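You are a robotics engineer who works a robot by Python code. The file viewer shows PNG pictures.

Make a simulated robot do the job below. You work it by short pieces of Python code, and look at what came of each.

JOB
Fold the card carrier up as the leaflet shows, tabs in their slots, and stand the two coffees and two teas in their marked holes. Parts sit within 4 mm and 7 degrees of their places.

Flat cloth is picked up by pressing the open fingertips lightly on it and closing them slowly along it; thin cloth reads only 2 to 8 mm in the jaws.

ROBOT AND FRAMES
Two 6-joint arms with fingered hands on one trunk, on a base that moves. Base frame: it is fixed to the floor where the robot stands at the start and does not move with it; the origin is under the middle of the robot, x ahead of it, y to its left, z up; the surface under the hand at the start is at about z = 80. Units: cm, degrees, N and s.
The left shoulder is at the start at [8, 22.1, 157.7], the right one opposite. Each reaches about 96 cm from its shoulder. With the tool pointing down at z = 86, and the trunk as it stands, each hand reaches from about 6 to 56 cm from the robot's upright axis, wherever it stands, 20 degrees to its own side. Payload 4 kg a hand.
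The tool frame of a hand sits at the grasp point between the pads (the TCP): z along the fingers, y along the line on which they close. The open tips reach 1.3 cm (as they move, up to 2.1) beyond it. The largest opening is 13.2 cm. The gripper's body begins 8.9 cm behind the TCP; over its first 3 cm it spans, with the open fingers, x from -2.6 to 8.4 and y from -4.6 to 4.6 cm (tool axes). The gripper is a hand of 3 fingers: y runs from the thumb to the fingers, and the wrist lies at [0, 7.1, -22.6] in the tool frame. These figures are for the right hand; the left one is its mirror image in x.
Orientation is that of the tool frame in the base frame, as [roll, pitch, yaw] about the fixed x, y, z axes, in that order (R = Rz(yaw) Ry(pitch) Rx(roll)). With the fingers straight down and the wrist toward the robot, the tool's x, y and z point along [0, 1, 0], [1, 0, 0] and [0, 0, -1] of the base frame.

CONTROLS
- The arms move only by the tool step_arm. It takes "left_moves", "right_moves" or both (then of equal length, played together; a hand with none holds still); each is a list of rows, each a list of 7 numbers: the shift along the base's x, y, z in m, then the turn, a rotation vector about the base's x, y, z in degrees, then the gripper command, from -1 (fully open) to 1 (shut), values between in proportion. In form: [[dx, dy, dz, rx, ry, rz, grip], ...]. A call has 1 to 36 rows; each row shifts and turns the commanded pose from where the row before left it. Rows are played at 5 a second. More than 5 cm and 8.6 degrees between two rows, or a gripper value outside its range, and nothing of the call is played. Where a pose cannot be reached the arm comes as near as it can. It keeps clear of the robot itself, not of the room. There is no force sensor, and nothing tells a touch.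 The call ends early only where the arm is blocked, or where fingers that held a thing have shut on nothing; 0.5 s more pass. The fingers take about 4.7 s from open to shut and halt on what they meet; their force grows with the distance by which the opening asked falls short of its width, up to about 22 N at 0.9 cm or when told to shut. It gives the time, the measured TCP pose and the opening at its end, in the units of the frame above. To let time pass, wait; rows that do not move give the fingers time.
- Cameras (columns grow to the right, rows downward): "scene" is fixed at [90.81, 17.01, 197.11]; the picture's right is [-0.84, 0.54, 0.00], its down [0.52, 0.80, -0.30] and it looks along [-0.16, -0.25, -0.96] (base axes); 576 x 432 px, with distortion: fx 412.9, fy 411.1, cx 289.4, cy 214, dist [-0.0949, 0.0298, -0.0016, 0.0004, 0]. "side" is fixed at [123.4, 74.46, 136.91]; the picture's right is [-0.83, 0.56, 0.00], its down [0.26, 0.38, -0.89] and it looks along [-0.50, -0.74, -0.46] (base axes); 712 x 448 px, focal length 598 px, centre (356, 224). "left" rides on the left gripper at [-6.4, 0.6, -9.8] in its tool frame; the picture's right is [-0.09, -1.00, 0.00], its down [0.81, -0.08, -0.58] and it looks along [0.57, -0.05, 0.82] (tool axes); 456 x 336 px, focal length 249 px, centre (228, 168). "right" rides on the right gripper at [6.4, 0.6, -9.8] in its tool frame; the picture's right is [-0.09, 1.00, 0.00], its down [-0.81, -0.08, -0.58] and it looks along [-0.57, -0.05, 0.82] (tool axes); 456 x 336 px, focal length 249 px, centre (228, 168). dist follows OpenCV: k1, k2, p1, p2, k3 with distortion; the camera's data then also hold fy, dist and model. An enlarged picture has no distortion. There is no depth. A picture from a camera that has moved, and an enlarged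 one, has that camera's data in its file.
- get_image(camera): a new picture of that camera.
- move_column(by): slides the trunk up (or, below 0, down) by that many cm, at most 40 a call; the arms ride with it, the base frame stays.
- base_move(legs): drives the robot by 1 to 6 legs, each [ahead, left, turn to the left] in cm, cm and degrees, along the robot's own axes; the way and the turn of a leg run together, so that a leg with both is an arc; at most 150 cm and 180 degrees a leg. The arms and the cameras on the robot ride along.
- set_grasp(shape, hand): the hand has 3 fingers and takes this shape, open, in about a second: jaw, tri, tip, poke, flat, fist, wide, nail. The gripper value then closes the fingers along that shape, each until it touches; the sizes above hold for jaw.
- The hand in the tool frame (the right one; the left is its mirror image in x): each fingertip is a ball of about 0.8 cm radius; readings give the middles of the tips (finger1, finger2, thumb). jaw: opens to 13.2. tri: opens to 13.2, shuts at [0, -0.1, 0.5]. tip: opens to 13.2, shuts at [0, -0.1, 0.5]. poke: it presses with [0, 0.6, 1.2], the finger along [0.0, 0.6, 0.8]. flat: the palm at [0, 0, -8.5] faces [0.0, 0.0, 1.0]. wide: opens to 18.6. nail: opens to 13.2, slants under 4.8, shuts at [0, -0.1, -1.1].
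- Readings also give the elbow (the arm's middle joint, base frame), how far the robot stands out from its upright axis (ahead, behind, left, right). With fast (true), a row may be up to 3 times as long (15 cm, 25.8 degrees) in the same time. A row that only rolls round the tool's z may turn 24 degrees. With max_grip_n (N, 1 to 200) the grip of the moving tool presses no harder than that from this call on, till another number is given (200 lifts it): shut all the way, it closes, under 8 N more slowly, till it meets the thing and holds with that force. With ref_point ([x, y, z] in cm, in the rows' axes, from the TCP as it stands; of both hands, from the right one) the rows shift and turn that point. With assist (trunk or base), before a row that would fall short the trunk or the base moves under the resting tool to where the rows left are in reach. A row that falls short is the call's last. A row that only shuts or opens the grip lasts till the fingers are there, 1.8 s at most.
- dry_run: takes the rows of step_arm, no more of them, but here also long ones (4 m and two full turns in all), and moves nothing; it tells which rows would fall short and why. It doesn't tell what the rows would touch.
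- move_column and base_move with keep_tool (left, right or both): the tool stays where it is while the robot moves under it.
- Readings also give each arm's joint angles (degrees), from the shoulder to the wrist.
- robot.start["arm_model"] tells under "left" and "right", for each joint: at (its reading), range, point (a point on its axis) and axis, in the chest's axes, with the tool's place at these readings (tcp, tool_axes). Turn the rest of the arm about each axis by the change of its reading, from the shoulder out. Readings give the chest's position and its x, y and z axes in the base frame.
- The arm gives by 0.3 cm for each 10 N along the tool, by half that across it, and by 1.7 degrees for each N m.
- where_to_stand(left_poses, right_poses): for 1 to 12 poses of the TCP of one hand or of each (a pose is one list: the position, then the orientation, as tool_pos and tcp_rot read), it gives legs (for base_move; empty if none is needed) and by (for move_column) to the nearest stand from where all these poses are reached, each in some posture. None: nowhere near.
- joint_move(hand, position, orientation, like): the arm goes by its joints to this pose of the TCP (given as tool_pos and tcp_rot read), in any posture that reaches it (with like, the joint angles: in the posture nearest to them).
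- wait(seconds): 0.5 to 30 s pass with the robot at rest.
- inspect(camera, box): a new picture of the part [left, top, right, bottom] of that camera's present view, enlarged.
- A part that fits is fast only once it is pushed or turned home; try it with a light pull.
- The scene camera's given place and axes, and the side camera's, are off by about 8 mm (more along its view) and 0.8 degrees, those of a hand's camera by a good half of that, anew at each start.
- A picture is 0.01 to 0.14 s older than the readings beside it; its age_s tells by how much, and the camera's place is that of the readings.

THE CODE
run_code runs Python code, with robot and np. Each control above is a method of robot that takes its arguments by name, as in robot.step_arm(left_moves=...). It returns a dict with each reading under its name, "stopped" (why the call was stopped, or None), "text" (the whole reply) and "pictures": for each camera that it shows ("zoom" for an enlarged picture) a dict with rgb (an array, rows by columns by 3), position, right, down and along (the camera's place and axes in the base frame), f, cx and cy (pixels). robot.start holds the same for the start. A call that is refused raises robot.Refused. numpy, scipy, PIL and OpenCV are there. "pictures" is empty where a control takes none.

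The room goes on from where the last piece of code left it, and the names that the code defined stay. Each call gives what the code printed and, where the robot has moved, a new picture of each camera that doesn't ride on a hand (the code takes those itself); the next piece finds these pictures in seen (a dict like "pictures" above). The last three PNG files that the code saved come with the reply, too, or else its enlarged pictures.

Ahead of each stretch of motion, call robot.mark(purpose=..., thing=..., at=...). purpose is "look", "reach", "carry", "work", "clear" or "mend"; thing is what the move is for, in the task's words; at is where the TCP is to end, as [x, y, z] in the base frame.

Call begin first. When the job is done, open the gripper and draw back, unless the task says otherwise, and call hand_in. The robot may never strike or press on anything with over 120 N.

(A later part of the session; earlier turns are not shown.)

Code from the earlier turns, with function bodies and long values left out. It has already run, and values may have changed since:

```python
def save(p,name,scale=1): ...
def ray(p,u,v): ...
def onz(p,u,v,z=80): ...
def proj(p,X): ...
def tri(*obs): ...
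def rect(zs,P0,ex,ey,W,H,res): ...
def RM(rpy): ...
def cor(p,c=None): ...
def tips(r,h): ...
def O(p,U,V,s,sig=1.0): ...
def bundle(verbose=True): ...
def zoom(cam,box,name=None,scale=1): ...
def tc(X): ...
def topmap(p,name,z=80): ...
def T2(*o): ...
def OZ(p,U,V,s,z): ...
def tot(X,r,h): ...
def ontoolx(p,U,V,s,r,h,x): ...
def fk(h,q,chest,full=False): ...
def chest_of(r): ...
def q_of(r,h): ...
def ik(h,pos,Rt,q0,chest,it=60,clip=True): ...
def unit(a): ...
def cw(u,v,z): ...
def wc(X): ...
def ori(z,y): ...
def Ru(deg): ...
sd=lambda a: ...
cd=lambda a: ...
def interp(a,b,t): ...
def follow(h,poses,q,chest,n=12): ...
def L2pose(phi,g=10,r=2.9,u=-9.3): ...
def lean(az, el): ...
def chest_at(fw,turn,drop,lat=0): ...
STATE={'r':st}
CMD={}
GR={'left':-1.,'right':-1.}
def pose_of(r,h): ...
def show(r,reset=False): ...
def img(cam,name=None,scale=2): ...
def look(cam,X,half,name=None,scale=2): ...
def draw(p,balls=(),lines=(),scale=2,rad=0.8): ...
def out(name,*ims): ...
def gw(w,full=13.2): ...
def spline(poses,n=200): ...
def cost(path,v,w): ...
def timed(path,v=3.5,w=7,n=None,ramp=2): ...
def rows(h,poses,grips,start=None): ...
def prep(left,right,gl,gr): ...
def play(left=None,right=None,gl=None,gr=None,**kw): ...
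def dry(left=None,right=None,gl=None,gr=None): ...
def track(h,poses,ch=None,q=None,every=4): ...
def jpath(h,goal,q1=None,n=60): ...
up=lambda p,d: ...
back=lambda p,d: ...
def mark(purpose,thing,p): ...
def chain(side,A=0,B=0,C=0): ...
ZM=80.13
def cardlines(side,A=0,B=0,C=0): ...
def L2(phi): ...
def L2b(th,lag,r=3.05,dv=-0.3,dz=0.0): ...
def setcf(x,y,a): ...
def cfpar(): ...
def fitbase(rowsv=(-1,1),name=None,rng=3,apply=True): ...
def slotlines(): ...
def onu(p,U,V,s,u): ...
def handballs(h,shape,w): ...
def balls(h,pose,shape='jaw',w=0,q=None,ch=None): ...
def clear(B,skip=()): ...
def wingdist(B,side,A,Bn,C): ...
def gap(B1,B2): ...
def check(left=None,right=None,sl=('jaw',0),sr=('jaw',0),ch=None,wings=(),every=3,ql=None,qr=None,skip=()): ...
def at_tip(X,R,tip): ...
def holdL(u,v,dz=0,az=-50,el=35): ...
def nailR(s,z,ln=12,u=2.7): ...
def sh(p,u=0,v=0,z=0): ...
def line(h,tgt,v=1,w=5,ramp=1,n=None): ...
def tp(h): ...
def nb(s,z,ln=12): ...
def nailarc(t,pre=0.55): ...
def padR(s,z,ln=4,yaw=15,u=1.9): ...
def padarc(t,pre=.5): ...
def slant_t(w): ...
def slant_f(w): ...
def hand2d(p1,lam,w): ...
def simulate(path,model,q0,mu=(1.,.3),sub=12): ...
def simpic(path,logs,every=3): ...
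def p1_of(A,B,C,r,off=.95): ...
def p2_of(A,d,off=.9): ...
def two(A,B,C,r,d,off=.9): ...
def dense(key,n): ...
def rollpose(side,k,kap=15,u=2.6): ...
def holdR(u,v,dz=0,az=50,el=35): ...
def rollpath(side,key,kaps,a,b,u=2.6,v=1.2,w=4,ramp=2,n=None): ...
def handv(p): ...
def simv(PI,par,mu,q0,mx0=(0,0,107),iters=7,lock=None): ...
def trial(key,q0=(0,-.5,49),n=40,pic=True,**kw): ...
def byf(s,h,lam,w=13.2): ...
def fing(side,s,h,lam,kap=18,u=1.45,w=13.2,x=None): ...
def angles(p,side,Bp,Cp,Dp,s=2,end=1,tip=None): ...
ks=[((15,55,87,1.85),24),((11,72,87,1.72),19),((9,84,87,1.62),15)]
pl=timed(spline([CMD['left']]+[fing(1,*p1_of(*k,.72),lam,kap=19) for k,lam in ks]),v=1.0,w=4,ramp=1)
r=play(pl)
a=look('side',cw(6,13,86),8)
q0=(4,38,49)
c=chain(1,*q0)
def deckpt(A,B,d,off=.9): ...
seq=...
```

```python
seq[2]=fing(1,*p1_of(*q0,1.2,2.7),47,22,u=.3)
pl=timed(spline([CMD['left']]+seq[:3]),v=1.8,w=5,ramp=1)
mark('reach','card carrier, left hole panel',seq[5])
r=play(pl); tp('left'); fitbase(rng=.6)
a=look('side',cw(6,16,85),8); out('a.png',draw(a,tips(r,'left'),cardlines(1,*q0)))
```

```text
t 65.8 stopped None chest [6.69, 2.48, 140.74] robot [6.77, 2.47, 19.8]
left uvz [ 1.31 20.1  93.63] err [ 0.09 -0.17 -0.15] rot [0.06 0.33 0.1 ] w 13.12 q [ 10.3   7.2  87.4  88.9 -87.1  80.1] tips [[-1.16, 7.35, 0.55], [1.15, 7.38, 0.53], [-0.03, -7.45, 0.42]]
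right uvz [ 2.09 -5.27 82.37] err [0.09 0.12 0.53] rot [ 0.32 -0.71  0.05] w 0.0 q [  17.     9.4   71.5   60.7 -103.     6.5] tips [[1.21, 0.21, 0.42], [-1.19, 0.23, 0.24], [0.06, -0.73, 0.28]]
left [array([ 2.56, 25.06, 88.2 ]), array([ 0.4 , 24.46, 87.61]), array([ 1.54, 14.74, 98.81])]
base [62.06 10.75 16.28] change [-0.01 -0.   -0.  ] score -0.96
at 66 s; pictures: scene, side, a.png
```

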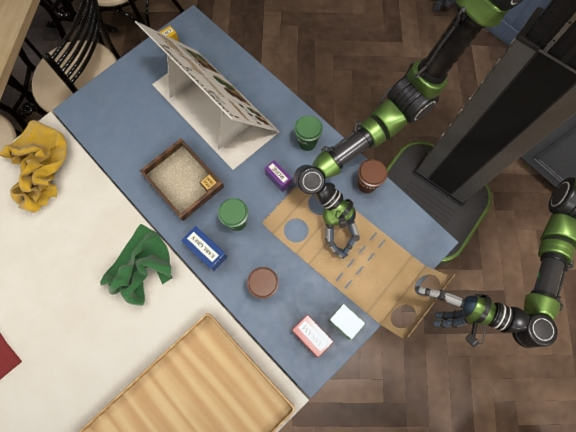

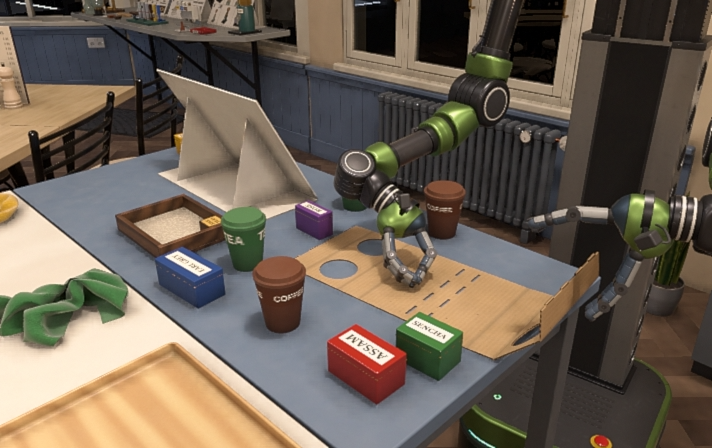

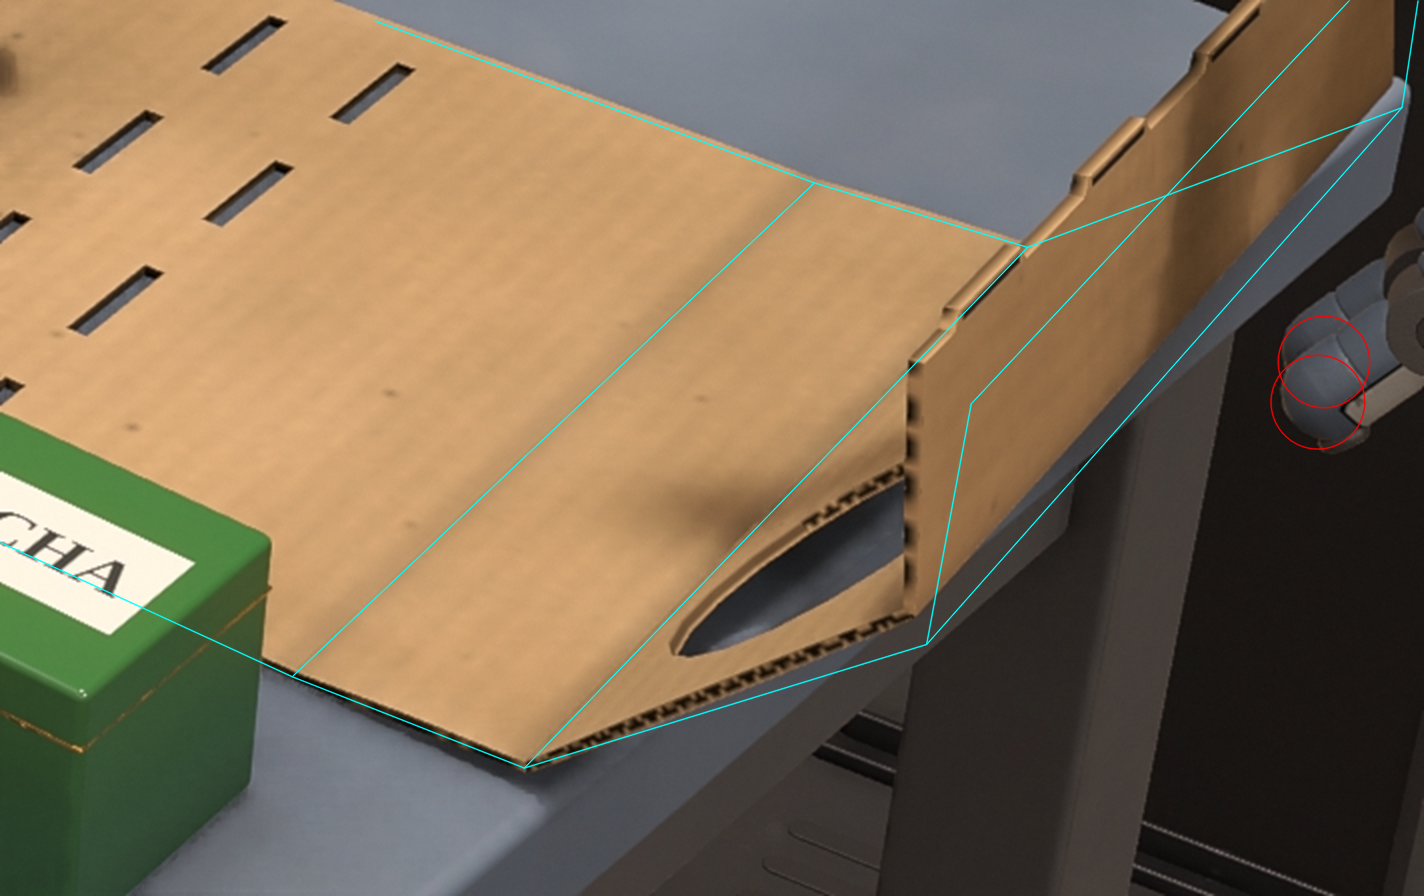

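```python
import inspect as _i
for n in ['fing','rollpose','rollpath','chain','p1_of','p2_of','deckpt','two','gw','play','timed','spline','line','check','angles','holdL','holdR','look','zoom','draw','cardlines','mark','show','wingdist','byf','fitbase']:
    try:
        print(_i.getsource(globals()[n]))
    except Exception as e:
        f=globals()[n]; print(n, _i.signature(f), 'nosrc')
```

```text
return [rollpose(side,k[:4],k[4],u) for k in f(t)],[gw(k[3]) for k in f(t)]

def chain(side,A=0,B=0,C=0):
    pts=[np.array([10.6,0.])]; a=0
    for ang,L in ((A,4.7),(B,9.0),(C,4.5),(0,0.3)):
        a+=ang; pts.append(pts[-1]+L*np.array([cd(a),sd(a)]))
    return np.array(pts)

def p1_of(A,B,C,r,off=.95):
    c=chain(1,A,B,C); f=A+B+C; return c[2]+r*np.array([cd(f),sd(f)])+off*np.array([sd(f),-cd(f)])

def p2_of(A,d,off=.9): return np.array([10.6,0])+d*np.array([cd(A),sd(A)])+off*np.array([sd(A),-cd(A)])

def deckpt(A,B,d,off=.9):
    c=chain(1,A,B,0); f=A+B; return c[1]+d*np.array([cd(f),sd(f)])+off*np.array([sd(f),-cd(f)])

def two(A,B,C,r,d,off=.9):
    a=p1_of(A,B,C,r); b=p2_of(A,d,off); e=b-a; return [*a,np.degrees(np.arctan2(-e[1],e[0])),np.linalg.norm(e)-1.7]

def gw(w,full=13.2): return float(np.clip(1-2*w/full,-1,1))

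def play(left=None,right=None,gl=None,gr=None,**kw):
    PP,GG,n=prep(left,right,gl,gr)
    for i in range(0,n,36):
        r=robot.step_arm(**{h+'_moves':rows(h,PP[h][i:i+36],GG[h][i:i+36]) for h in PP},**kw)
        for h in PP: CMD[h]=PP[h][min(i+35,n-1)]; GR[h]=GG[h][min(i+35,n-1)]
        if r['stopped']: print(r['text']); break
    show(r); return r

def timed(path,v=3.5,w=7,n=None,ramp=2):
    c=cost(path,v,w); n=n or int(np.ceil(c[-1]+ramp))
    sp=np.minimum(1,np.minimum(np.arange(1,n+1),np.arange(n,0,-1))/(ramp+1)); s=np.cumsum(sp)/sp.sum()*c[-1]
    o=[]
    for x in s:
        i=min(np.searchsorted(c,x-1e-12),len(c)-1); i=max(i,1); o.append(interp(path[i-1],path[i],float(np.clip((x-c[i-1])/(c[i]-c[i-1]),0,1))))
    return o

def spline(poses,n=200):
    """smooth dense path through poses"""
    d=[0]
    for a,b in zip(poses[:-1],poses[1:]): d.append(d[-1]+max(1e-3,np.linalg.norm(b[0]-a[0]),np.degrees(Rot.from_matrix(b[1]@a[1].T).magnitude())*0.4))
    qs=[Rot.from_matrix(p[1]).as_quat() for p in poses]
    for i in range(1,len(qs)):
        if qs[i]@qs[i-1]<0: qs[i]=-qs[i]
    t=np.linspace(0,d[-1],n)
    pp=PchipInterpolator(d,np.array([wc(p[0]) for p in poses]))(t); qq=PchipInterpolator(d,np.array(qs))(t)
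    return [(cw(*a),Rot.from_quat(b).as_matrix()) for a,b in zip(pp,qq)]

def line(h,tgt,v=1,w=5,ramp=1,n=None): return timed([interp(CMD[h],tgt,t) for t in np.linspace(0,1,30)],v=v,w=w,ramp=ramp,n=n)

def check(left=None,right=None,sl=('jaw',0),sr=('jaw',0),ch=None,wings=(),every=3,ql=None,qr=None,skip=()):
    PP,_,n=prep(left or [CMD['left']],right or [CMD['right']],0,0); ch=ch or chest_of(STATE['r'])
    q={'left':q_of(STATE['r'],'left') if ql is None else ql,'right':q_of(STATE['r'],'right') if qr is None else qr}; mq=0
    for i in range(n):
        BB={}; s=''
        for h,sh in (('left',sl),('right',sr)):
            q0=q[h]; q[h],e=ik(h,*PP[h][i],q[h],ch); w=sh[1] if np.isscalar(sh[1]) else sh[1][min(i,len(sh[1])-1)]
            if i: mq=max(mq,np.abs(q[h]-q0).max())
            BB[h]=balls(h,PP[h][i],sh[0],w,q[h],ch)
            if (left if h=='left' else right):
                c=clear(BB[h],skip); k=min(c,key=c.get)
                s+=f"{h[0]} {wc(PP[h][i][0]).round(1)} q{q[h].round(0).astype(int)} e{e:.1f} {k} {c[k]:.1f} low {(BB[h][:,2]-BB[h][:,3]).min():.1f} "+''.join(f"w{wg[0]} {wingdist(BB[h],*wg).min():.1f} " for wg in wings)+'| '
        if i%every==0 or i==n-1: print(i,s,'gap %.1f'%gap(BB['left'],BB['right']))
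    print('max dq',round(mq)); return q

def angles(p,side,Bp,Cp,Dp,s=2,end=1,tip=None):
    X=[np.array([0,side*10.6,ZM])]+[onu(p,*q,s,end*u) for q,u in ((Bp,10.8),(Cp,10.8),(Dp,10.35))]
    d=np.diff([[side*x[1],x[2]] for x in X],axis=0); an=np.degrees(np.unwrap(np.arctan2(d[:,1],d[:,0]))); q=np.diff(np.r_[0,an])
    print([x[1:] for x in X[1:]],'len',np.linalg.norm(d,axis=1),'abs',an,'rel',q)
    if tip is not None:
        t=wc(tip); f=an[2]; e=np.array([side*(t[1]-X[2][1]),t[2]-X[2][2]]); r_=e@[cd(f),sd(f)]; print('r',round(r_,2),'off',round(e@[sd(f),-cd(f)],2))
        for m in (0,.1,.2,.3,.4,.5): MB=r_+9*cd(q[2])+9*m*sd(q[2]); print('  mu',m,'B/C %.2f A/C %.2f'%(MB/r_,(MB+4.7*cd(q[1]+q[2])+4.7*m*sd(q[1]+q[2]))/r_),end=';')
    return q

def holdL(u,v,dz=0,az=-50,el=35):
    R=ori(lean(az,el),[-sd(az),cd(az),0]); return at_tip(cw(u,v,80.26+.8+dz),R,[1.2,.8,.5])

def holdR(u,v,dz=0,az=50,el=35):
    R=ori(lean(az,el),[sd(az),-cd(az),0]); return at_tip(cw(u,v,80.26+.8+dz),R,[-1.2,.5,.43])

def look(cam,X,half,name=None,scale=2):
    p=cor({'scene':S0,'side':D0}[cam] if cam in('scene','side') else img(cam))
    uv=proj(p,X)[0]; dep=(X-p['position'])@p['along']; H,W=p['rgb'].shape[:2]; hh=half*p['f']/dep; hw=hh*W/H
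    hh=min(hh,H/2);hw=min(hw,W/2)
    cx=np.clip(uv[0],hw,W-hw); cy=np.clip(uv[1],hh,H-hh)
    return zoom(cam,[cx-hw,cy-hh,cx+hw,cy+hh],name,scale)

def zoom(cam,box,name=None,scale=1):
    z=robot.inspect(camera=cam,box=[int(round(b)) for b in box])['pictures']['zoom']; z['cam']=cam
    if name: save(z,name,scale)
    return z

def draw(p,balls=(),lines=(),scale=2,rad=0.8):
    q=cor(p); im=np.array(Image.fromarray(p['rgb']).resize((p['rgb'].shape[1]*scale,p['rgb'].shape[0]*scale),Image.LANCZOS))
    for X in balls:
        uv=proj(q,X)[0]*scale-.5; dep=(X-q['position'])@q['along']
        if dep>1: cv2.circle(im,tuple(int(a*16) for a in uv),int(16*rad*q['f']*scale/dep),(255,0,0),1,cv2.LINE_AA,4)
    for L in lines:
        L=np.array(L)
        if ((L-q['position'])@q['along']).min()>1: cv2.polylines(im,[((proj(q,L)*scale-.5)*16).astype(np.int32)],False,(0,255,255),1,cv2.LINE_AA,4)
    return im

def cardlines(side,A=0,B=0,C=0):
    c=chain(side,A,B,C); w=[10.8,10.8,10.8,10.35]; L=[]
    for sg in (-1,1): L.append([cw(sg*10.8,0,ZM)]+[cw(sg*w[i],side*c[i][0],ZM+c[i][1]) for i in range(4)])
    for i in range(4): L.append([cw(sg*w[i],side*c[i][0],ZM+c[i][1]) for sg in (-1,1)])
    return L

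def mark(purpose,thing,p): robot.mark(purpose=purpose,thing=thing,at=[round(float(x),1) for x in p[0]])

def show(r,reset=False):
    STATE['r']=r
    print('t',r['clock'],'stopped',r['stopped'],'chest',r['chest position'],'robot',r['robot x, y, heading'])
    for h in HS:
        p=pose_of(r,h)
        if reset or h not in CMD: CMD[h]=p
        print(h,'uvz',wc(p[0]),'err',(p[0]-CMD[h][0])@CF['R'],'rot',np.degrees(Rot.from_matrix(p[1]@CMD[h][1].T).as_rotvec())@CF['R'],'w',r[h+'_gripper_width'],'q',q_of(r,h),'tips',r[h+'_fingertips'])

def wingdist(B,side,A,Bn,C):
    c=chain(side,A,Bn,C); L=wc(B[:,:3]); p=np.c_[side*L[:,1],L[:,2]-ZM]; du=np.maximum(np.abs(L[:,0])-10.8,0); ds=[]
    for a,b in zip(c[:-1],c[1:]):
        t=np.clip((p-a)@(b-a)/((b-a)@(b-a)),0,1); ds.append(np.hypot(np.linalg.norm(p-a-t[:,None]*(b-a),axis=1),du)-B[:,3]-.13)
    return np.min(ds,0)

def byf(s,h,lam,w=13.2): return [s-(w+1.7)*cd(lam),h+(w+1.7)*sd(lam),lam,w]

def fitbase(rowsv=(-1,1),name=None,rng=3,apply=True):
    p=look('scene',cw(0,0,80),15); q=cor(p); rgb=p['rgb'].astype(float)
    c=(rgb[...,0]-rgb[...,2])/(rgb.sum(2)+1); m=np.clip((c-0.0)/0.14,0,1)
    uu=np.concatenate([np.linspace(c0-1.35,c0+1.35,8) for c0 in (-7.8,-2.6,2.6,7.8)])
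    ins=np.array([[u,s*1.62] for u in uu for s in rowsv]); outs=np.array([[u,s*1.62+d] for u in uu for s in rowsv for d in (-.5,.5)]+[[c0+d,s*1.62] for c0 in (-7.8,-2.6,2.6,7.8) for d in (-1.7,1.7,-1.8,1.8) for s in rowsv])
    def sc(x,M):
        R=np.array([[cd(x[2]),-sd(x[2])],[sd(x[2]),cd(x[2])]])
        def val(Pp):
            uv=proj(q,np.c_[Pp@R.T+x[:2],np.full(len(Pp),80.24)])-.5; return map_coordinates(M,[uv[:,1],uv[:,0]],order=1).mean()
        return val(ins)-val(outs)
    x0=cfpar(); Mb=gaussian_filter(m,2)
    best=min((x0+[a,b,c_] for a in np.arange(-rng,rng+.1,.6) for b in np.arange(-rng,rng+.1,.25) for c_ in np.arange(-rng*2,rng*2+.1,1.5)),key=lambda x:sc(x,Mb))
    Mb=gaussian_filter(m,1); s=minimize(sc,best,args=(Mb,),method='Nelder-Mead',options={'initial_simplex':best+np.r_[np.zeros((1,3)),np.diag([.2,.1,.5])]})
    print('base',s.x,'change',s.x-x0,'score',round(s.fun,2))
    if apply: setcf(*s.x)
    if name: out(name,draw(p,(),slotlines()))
at 66 s; pictures: none, as the robot has not moved
```

```python
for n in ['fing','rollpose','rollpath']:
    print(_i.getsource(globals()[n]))
a=look('side',cw(10,15,87),13,'a',2)
b=look('scene',cw(0,5,85),24,'b',2)
c=img('left','c',2)
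print(CMD['left'][0],GR, tips(STATE['r'],'left'))
```

```text
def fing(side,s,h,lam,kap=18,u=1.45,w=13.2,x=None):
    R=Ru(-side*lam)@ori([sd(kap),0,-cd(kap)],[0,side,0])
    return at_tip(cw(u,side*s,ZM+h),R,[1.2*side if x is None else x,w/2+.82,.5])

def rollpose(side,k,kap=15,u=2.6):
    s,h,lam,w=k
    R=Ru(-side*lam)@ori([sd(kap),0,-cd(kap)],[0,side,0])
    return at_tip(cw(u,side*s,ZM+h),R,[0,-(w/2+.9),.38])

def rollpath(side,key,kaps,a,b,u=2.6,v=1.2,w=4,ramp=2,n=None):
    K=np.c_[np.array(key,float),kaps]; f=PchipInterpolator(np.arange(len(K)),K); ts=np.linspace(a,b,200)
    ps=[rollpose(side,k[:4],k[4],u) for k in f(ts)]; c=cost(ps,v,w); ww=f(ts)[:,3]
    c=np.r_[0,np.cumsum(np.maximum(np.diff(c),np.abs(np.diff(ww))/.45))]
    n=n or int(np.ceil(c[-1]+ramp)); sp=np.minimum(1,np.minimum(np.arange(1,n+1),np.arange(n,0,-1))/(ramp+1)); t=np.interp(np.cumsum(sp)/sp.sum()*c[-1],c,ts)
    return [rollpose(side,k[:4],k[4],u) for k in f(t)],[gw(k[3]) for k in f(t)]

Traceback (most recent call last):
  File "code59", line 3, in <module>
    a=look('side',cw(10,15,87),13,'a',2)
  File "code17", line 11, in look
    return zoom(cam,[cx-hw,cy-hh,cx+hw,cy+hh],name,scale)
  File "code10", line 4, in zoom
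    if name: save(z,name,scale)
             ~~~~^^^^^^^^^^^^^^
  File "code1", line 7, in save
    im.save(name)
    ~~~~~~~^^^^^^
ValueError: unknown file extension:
at 66 s; pictures: 171_zoom.png
```

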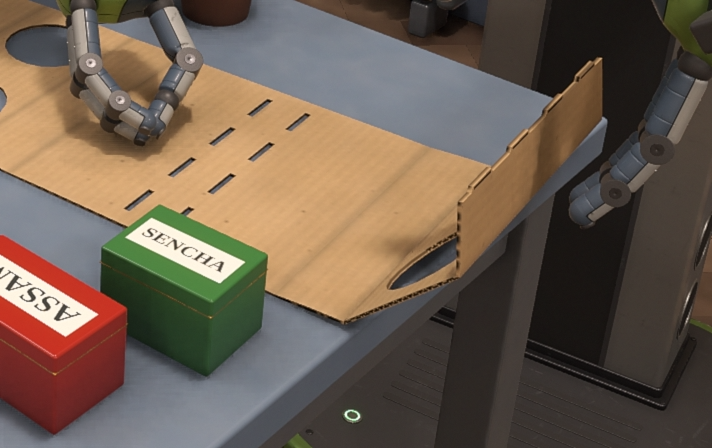

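```python
a=look('side',cw(10,15,87),13)
q=angles(a,1,(345*2,321*2),(459*2,277*2),(459*2,203*2))
out('a.png',draw(a,tips(STATE['r'],'left'),cardlines(1,*q)))
b=look('scene',cw(0,0,85),30,'b.png',2)
c=img('side','c.png',2)
```

```text
[array([15.39, 80.64]), array([21.68, 86.94]), array([20.87, 91.25])] len [4.82 8.9  4.39] abs [  6.06  45.07 100.62] rel [ 6.06 39.01 55.55]
at 66 s; pictures: a.png, b.png, c.png
```

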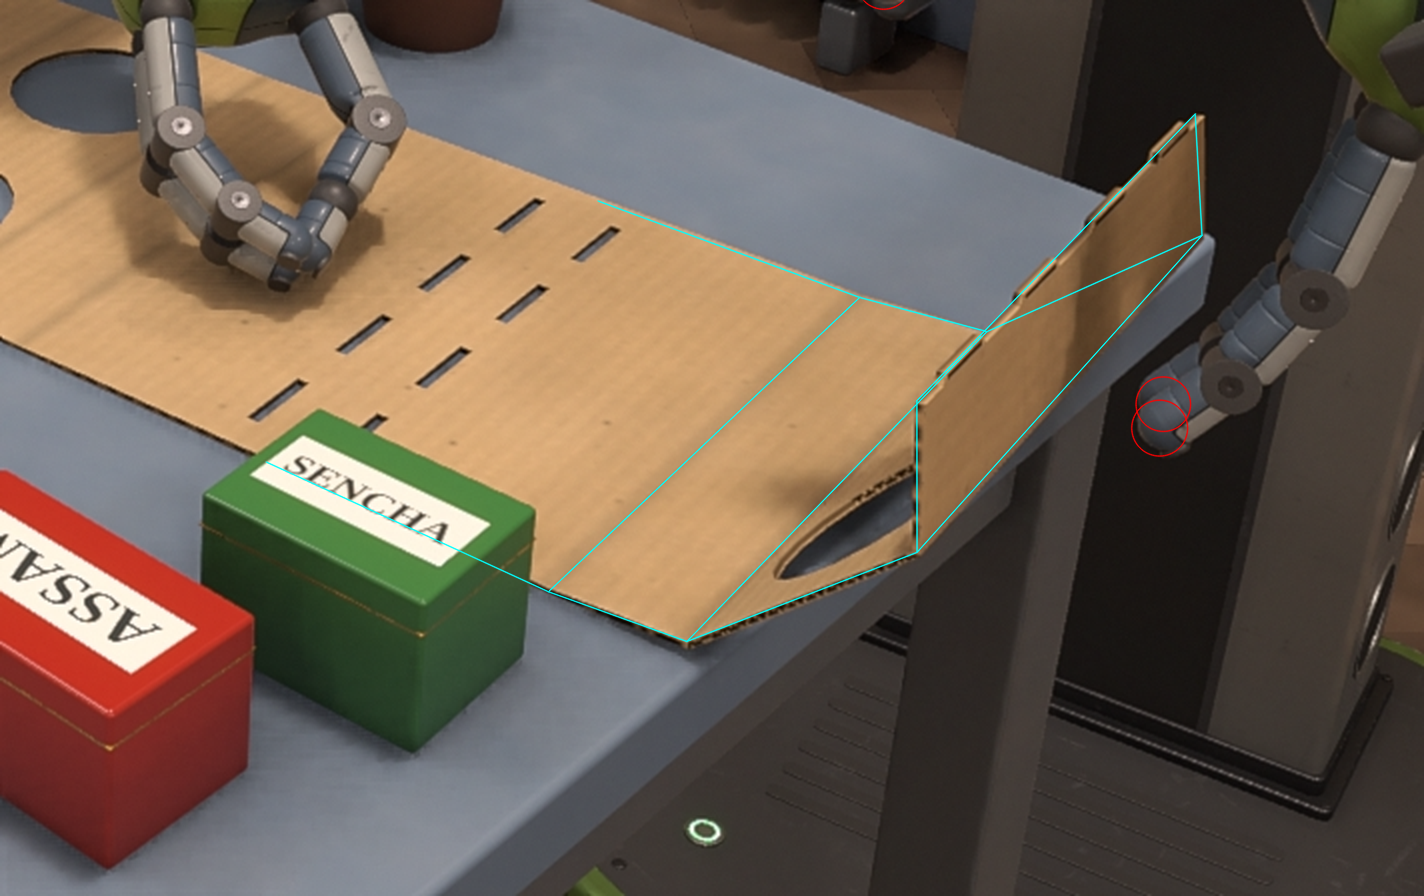

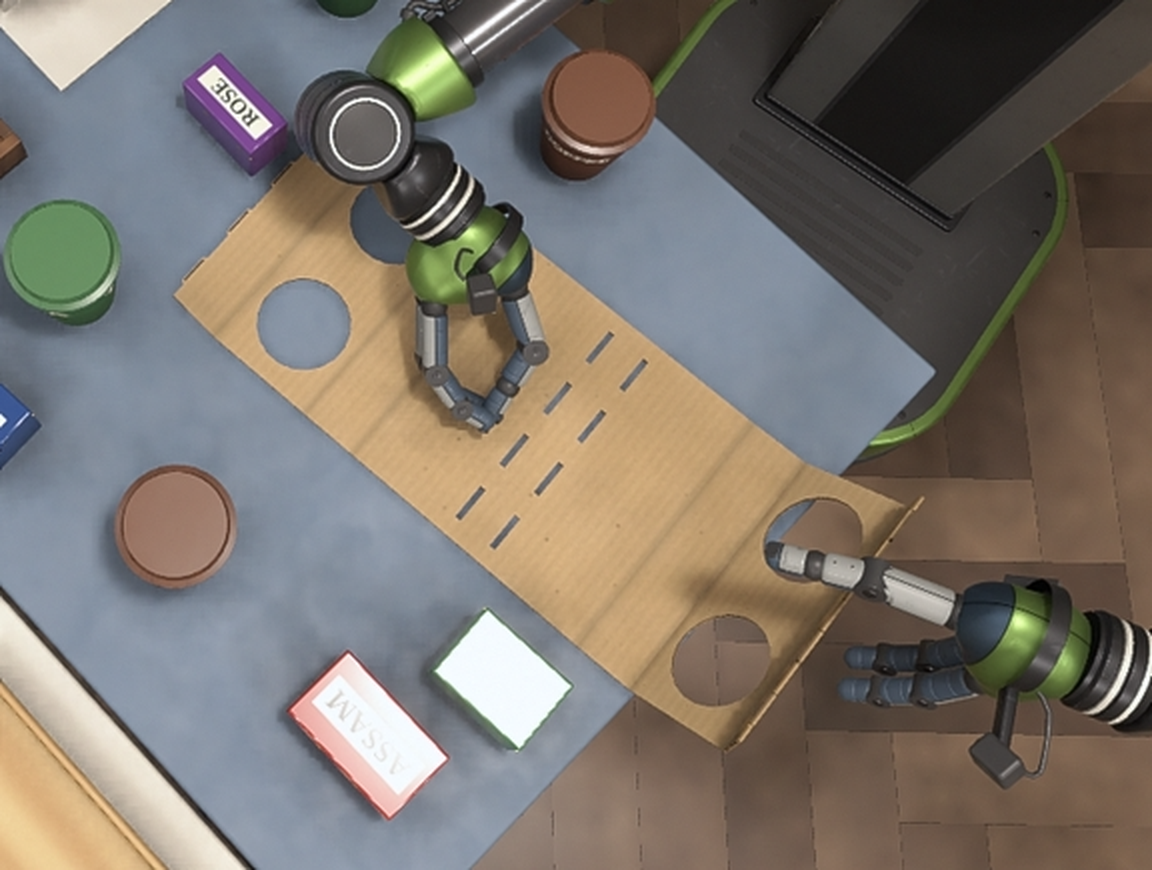

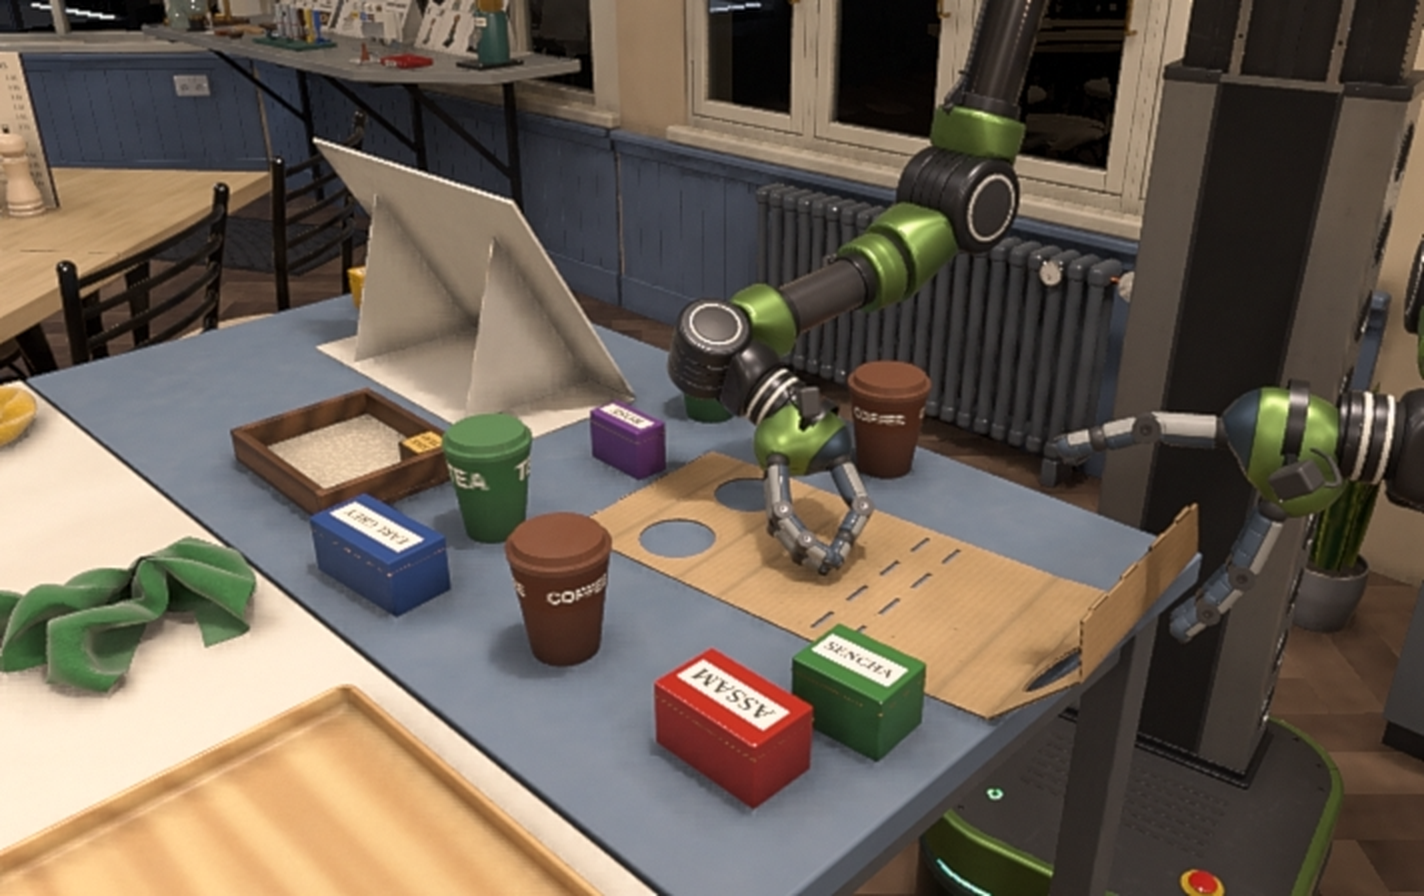

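```python
keyA=[CMD['left'],
 fing(1,*deckpt(6,39,8.5,2.3),62,26,u=-.6),
 fing(1,*deckpt(6,39,5,1.6),71,29,u=-.8),
 fing(1,*deckpt(6,39,2.8,1.0),74,30,u=-.8),
 fing(1,*deckpt(25,58,2.3),73,29,u=-.8),
 fing(1,*deckpt(40,58,2.12),70,27,u=-.8),
 fing(1,*deckpt(55,58,1.95),67,25,u=-.8)]
keyA2=[keyA[-1],fing(1,*deckpt(70,58,1.8),64,24,u=-.8),fing(1,*deckpt(85,57,1.65),61,23,u=-.8),fing(1,*deckpt(98,57,1.5),59,22,u=-.8),fing(1,*deckpt(110,56,1.4),57,22,u=-.8)]
LA=timed(spline(keyA),v=1.1,w=5)
print(len(LA))
q=check(LA,None,sl=('jaw',13.2),wings=[(1,6,39,55)],every=2)
LA2=timed(spline(keyA2),v=.9,w=5)
check(LA2,None,sl=('jaw',13.2),wings=[(1,110,56,55)],every=2,ql=q['left'])
r=STATE['r']; BR=balls('right',CMD['right'],'jaw',0,q_of(r,'right'),chest_of(r))
for W in [(100,56,55),(110,56,55),(110,45,52),(115,50,52),(120,56,55)]: print(W,wingdist(BR,1,*W).min(),chain(1,*W)[-1])
print(wc(tips(r,'right')))
for k,W in zip(keyA[3:],[(6,39,55),(25,58,55),(40,58,55),(55,58,55)]):
    B=balls('left',k,'jaw',13.2,q['left'],chest_of(r)); d=wingdist(B,1,*W); print(W,np.sort(d)[:8],np.argsort(d)[:8])
```

```text
16
0 l [ 1.1 20.3 93.6] q[ 11   8  85  91 -87  78] e0.0 sencha 16.8 low 86.7 w1 2.0 |  gap 22.7
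2 l [ 0.5 20.3 92.8] q[ 12   7  80  99 -87  73] e0.0 sencha 16.5 low 85.3 w1 1.2 |  gap 23.4
4 l [ 0.1 19.9 91.4] q[ 12   6  72 109 -88  66] e0.0 sencha 15.7 low 83.5 w1 1.3 |  gap 23.9
6 l [ 0.  18.2 90.1] q[ 10   7  65 116 -88  59] e0.0 sencha 14.3 low 82.0 w1 0.6 |  gap 22.6
8 l [-0.  16.4 89.6] q[  7   7  62 119 -87  56] e0.0 sencha 13.2 low 81.4 w1 -0.5 |  gap 20.5
10 l [ 0.  15.1 91.4] q[  5   5  68 118 -84  59] e0.0 sencha 12.7 low 83.2 w1 -1.3 |  gap 19.5
12 l [ 0.  13.4 92.6] q[  3   4  73 115 -81  63] e0.0 sencha 12.1 low 84.5 w1 -1.1 |  gap 18.3
14 l [ 0.1 11.7 93.2] q[  1   4  76 112 -78  66] e0.0 sencha 11.7 low 85.2 w1 -0.2 |  gap 16.6
15 l [ 0.1 11.3 93.3] q[  1   4  77 111 -78  66] e0.0 sencha 11.7 low 85.4 w1 0.2 |  gap 16.2
max dq 5
0 l [ 0.1 11.1 93.4] q[  0   4  77 111 -78  67] e0.0 sencha 11.6 low 85.4 w1 3.6 |  gap 15.9
2 l [ 0.1  9.6 93.6] q[ -2   4  79 108 -75  68] e0.0 sencha 11.5 low 85.7 w1 2.7 |  gap 14.4
4 l [ 0.1  7.9 93.5] q[ -4   5  81 105 -73  70] e0.0 sencha 11.4 low 85.8 w1 1.7 |  gap 12.4
6 l [ 0.1  6.2 93.2] q[ -7   5  81 103 -71  71] e0.0 sencha 11.3 low 85.5 w1 0.8 |  gap 10.4
8 l [ 0.1  4.8 92.6] q[ -9   5  81 101 -69  71] e0.0 sencha 11.3 low 85.1 w1 0.2 |  gap 8.7
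9 l [ 0.1  4.6 92.5] q[ -9   5  81 101 -68  71] e0.0 sencha 11.3 low 85.0 w1 -0.0 |  gap 8.4
max dq 1
(100, 56, 55) 1.9704515066176702 [-2.55  5.82]
(110, 56, 55) 0.644070697434561 [-3.36  3.44]
(110, 45, 52) 1.4092793172963254 [-3.44  6.04]
(115, 50, 52) 0.09683095163803157 [-3.91  3.7 ]
(120, 56, 55) -0.0033795303495878226 [-3.75  0.97]
[[ 2.92 -4.61 83.13]
 [ 1.98 -5.78 81.25]
 [ 1.71 -4.6  82.26]]
(6, 39, 55) [0.06 0.27 0.46 0.48 0.64 0.69 0.69 0.75] [ 0  1  9  2 12  3  4  5]
(25, 58, 55) [-0.02  0.51  1.04  1.04  1.57  1.57  1.57  2.1 ] [ 0  1  2 12  4  3 13 14]
(40, 58, 55) [-0.02  0.58  1.05  1.18  1.65  1.78  1.78  2.25] [ 0  1 12  2 13  3  4 14]
(55, 58, 55) [-0.01  0.63  1.    1.27  1.64  1.9   1.9   2.28] [ 0  1 12  2 13  3  4 14]
at 66 s; pictures: none, as the robot has not moved
```

```python
L1=timed(spline(keyA[:4]),v=1.3,w=5)
mark('reach','card carrier, left outer wall',keyA[3])
play(L1)
L2=timed(spline(keyA[3:]),v=.8,w=5)
mark('work','card carrier, left outer wall',keyA[-1])
r=play(L2)
a=look('side',cw(8,10,88),13)
out('a.png',draw(a,tips(r,'left'),cardlines(1,55,58,55)))
save(a,'b.png',2)
```

```text
t 68.1 stopped None chest [6.68, 2.46, 140.74] robot [6.77, 2.47, 19.8]
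left uvz [-0.16 16.92 89.15] err [-0.15  0.01 -0.16] rot [ 0.2   0.36 -0.16] w 13.12 q [  8.1   6.1  62.9 118.6 -87.6  56.6] tips [[-1.16, 7.35, 0.55], [1.15, 7.38, 0.53], [-0.03, -7.45, 0.42]]
right uvz [ 2.11 -5.27 82.37] err [0.1  0.12 0.53] rot [ 0.32 -0.71  0.05] w 0.0 q [  17.     9.4   71.5   60.7 -103.     6.5] tips [[1.21, 0.21, 0.42], [-1.19, 0.23, 0.24], [0.06, -0.73, 0.28]]
t 70.7 stopped None chest [6.66, 2.49, 140.74] robot [6.77, 2.47, 19.8]
left uvz [ 0.01 11.49 93.35] err [-0.07  0.15  0.02] rot [ 0.56  0.35 -0.1 ] w 13.12 q [  0.9   3.5  78.8 110.4 -77.8  67.6] tips [[-1.16, 7.35, 0.55], [1.27, 7.15, 0.55], [-0.03, -7.45, 0.42]]
right uvz [ 2.09 -5.29 82.37] err [0.07 0.1  0.53] rot [ 0.2  -0.54  0.14] w 0.0 q [  17.1    9.4   71.5   60.6 -103.     6.5] tips [[1.21, 0.21, 0.42], [-1.19, 0.23, 0.24], [0.06, -0.73, 0.28]]
at 71 s; pictures: scene, side, a.png, b.png
```

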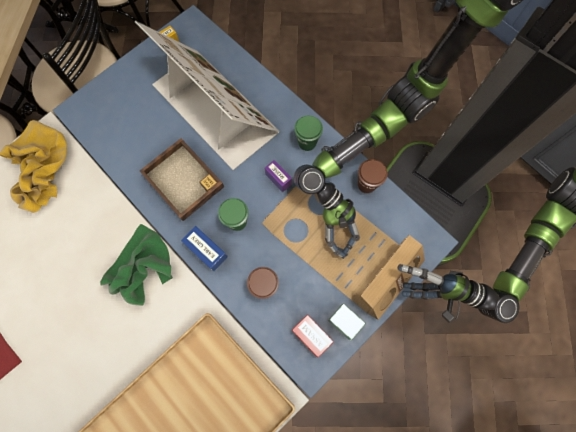

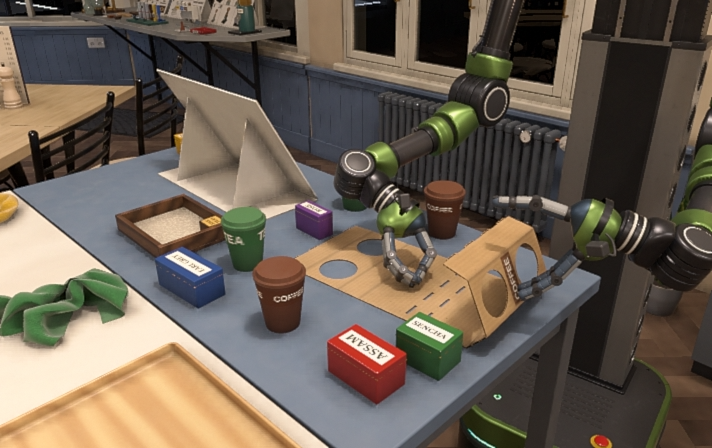

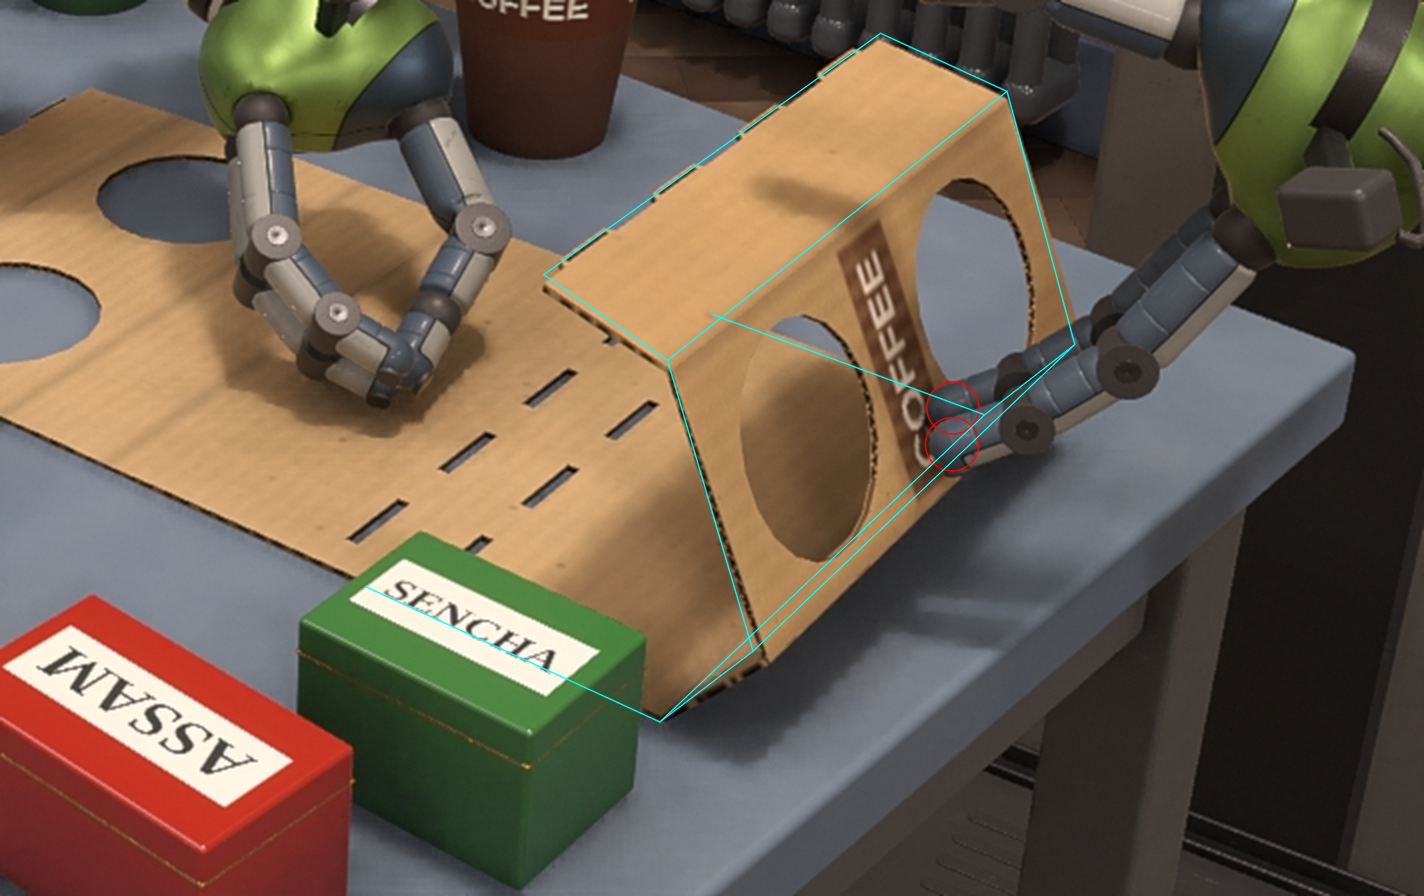

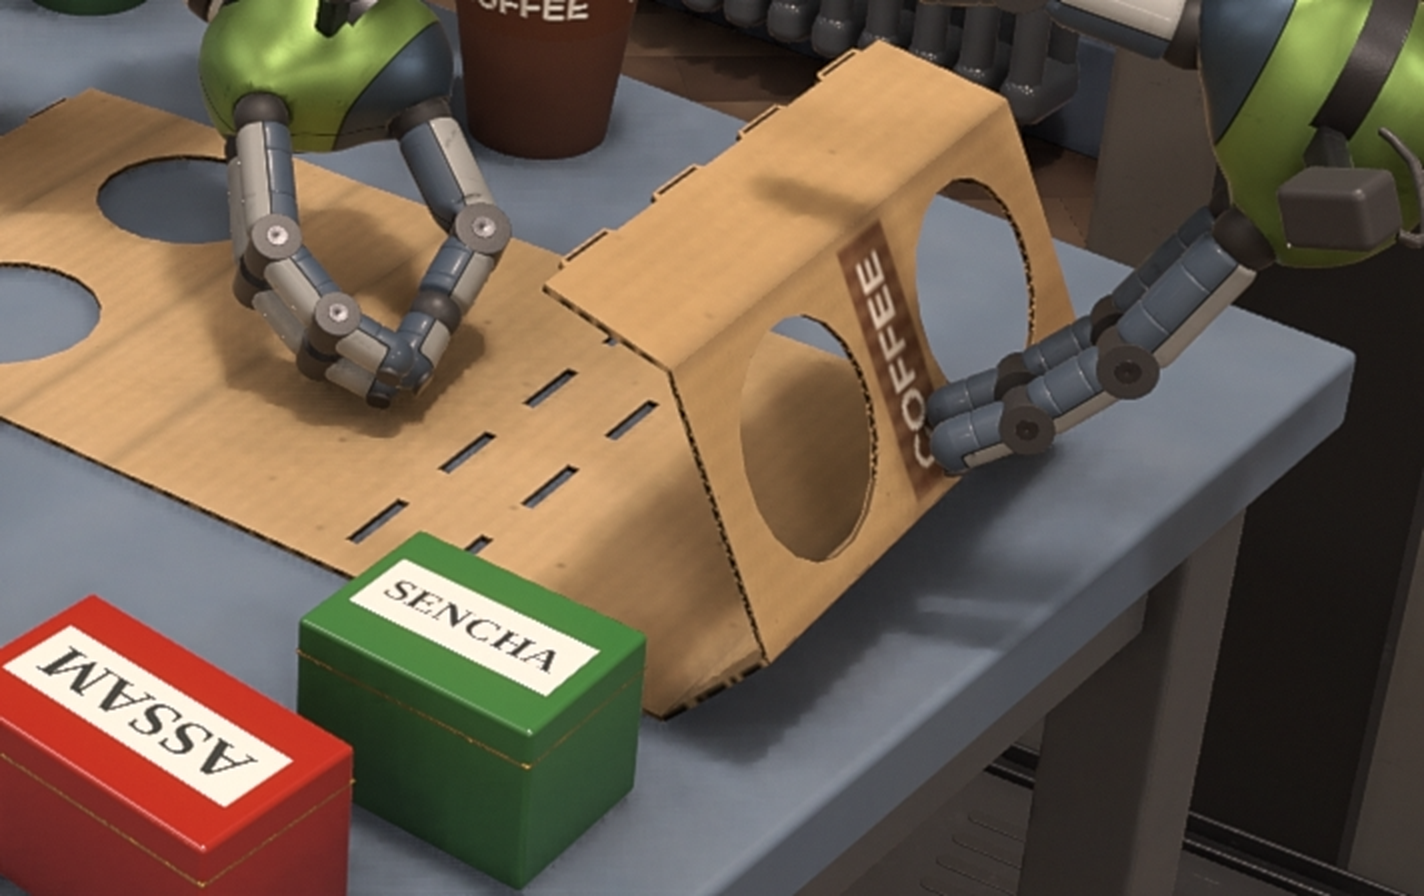

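```python
angles(a,1,(764,660),(668,375),(545,290))
LA2=timed(spline(keyA2),v=.9,w=5)
mark('work','card carrier, left outer wall',keyA2[-1])
r=play(LA2)
a=look('side',cw(8,6,86),12)
out('a.png',draw(a,tips(r,'left'),cardlines(1,104,62,55)))
fitbase(rowsv=(-1,1),apply=False,rng=1)
```

```text
[array([13.67, 83.83]), array([ 9.85, 91.79]), array([ 5.47, 92.7 ])] len [4.81 8.83 4.47] abs [ 50.26 115.63 168.23] rel [50.26 65.37 52.6 ]
t 73.3 stopped None chest [6.68, 2.47, 140.75] robot [6.77, 2.47, 19.8]
left uvz [-0.02  4.25 92.56] err [-0.15 -0.33  0.08] rot [ 0.21  0.15 -0.45] w 13.12 q [ -9.3   4.7  82.5 100.3 -68.4  71.7] tips [[-1.16, 7.35, 0.55], [1.15, 7.39, 0.61], [-0.03, -7.45, 0.42]]
right uvz [ 2.13 -5.39 82.42] err [ 0.11 -0.    0.58] rot [ 0.39 -0.62  0.22] w 0.0 q [  17.     9.4   71.4   60.6 -103.     6.5] tips [[1.21, 0.21, 0.42], [-1.19, 0.23, 0.24], [0.06, -0.73, 0.28]]
base [63.   11.06 16.69] change [0.93 0.31 0.41] score -0.09
at 73 s; pictures: scene, side, a.png
```

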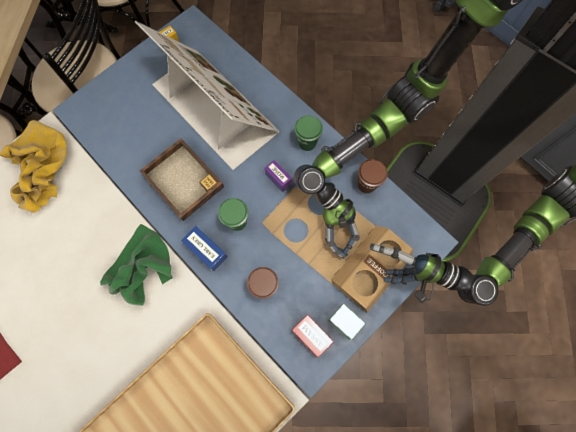

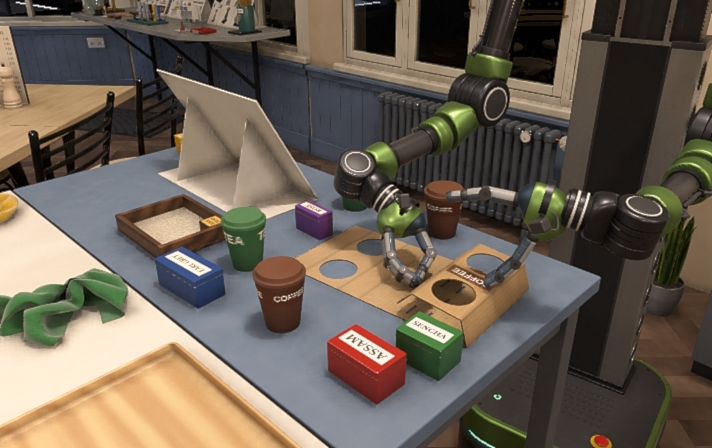

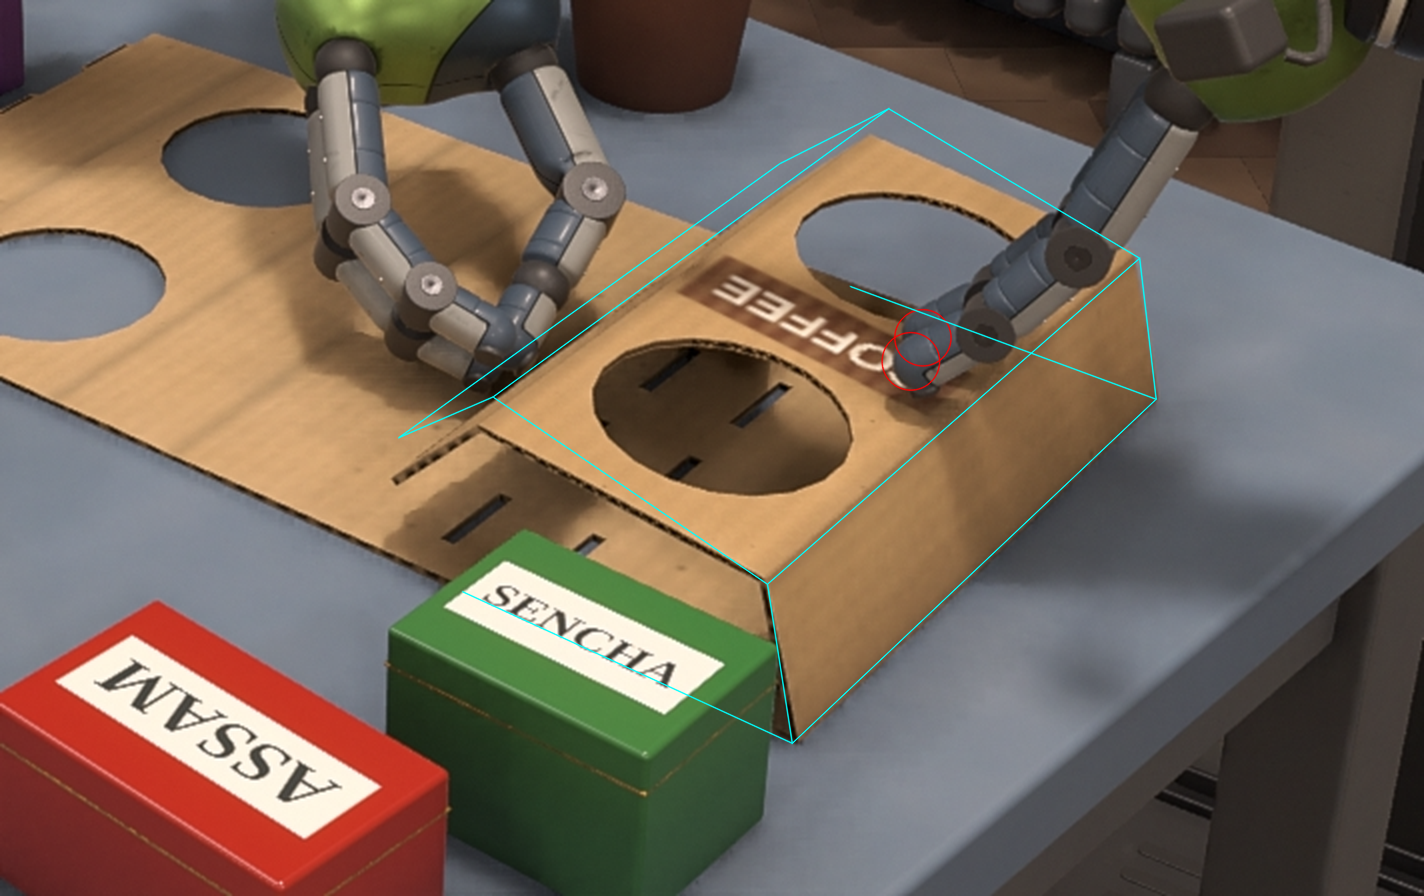

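```python
angles(a,1,(765,585),(481,431),(394,483))
keyB=[CMD['left'],fing(1,*deckpt(88,59,1.9),60,22,u=-.8),fing(1,*deckpt(70,50,2.25),63,22,u=-.8),fing(1,*deckpt(52,42,2.4),66,21,u=-.8),
      fing(1,*deckpt(48,41,1.5,1.3),68,20,u=-.8),fing(1,*deckpt(48,41,-.3,1.4),69,20,u=-.8)]
LB=timed(spline(keyB),v=1.0,w=5); print(len(LB))
check(LB,None,sl=('jaw',13.2),wings=[(1,48,41,53)],every=3)
mark('reach','card carrier, left outer wall',keyB[-1])
r=play(LB)
a=look('side',cw(8,10,88),13)
out('a.png',draw(a,tips(r,'left'),cardlines(1,50,41,53)))
fitbase(rowsv=(-1,1),apply=False,rng=1)
```

```text
[array([ 9.41, 84.62]), array([ 0.41, 85.62]), array([-2.76, 82.33])] len [4.64 9.06 4.57] abs [104.84 173.67 226.07] rel [104.84  68.83  52.39]
14
0 l [ 0.1  4.8 92.6] q[ -9   5  81 101 -69  71] e0.0 sencha 11.3 low 85.1 w1 -1.0 |  gap 8.7
3 l [ 0.1  7.1 93.6] q[ -5   5  81 104 -72  71] e0.0 sencha 11.4 low 85.9 w1 -1.2 |  gap 11.6
6 l [ 0.1  9.9 93.9] q[ -1   5  79 107 -77  71] e0.0 sencha 11.5 low 86.1 w1 -0.9 |  gap 14.6
9 l [ 0.1 12.5 93.1] q[  3   7  73 109 -83  70] e0.0 sencha 11.8 low 85.2 w1 -0.1 |  gap 17.2
12 l [ 0.2 13.3 90.9] q[  4  10  65 111 -87  65] e0.0 sencha 12.0 low 82.8 w1 0.5 |  gap 17.7
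13 l [ 0.2 13.3 90.5] q[  4  10  64 112 -88  65] e0.0 sencha 12.0 low 82.5 w1 0.5 |  gap 17.6
max dq 3
t 76.6 stopped None chest [6.72, 2.5, 140.75] robot [6.77, 2.47, 19.8]
left uvz [ 0.16 13.19 90.5 ] err [ 0.   -0.11 -0.04] rot [ 0.27  0.34 -0.2 ] w 13.03 q [  4.2   9.   65.9 111.2 -87.4  65.7] tips [[-1.16, 7.35, 0.55], [1.21, 7.4, 0.46], [-0.03, -7.45, 0.42]]
right uvz [ 2.14 -5.39 82.42] err [ 0.12 -0.    0.58] rot [ 0.16 -0.43  0.22] w 0.0 q [  17.     9.3   71.5   60.6 -103.     6.5] tips [[1.21, 0.21, 0.42], [-1.19, 0.23, 0.24], [0.06, -0.73, 0.28]]
base [62.04 10.69 16.5 ] change [-0.03 -0.06  0.22] score -0.96
at 77 s; pictures: scene, side, a.png
```

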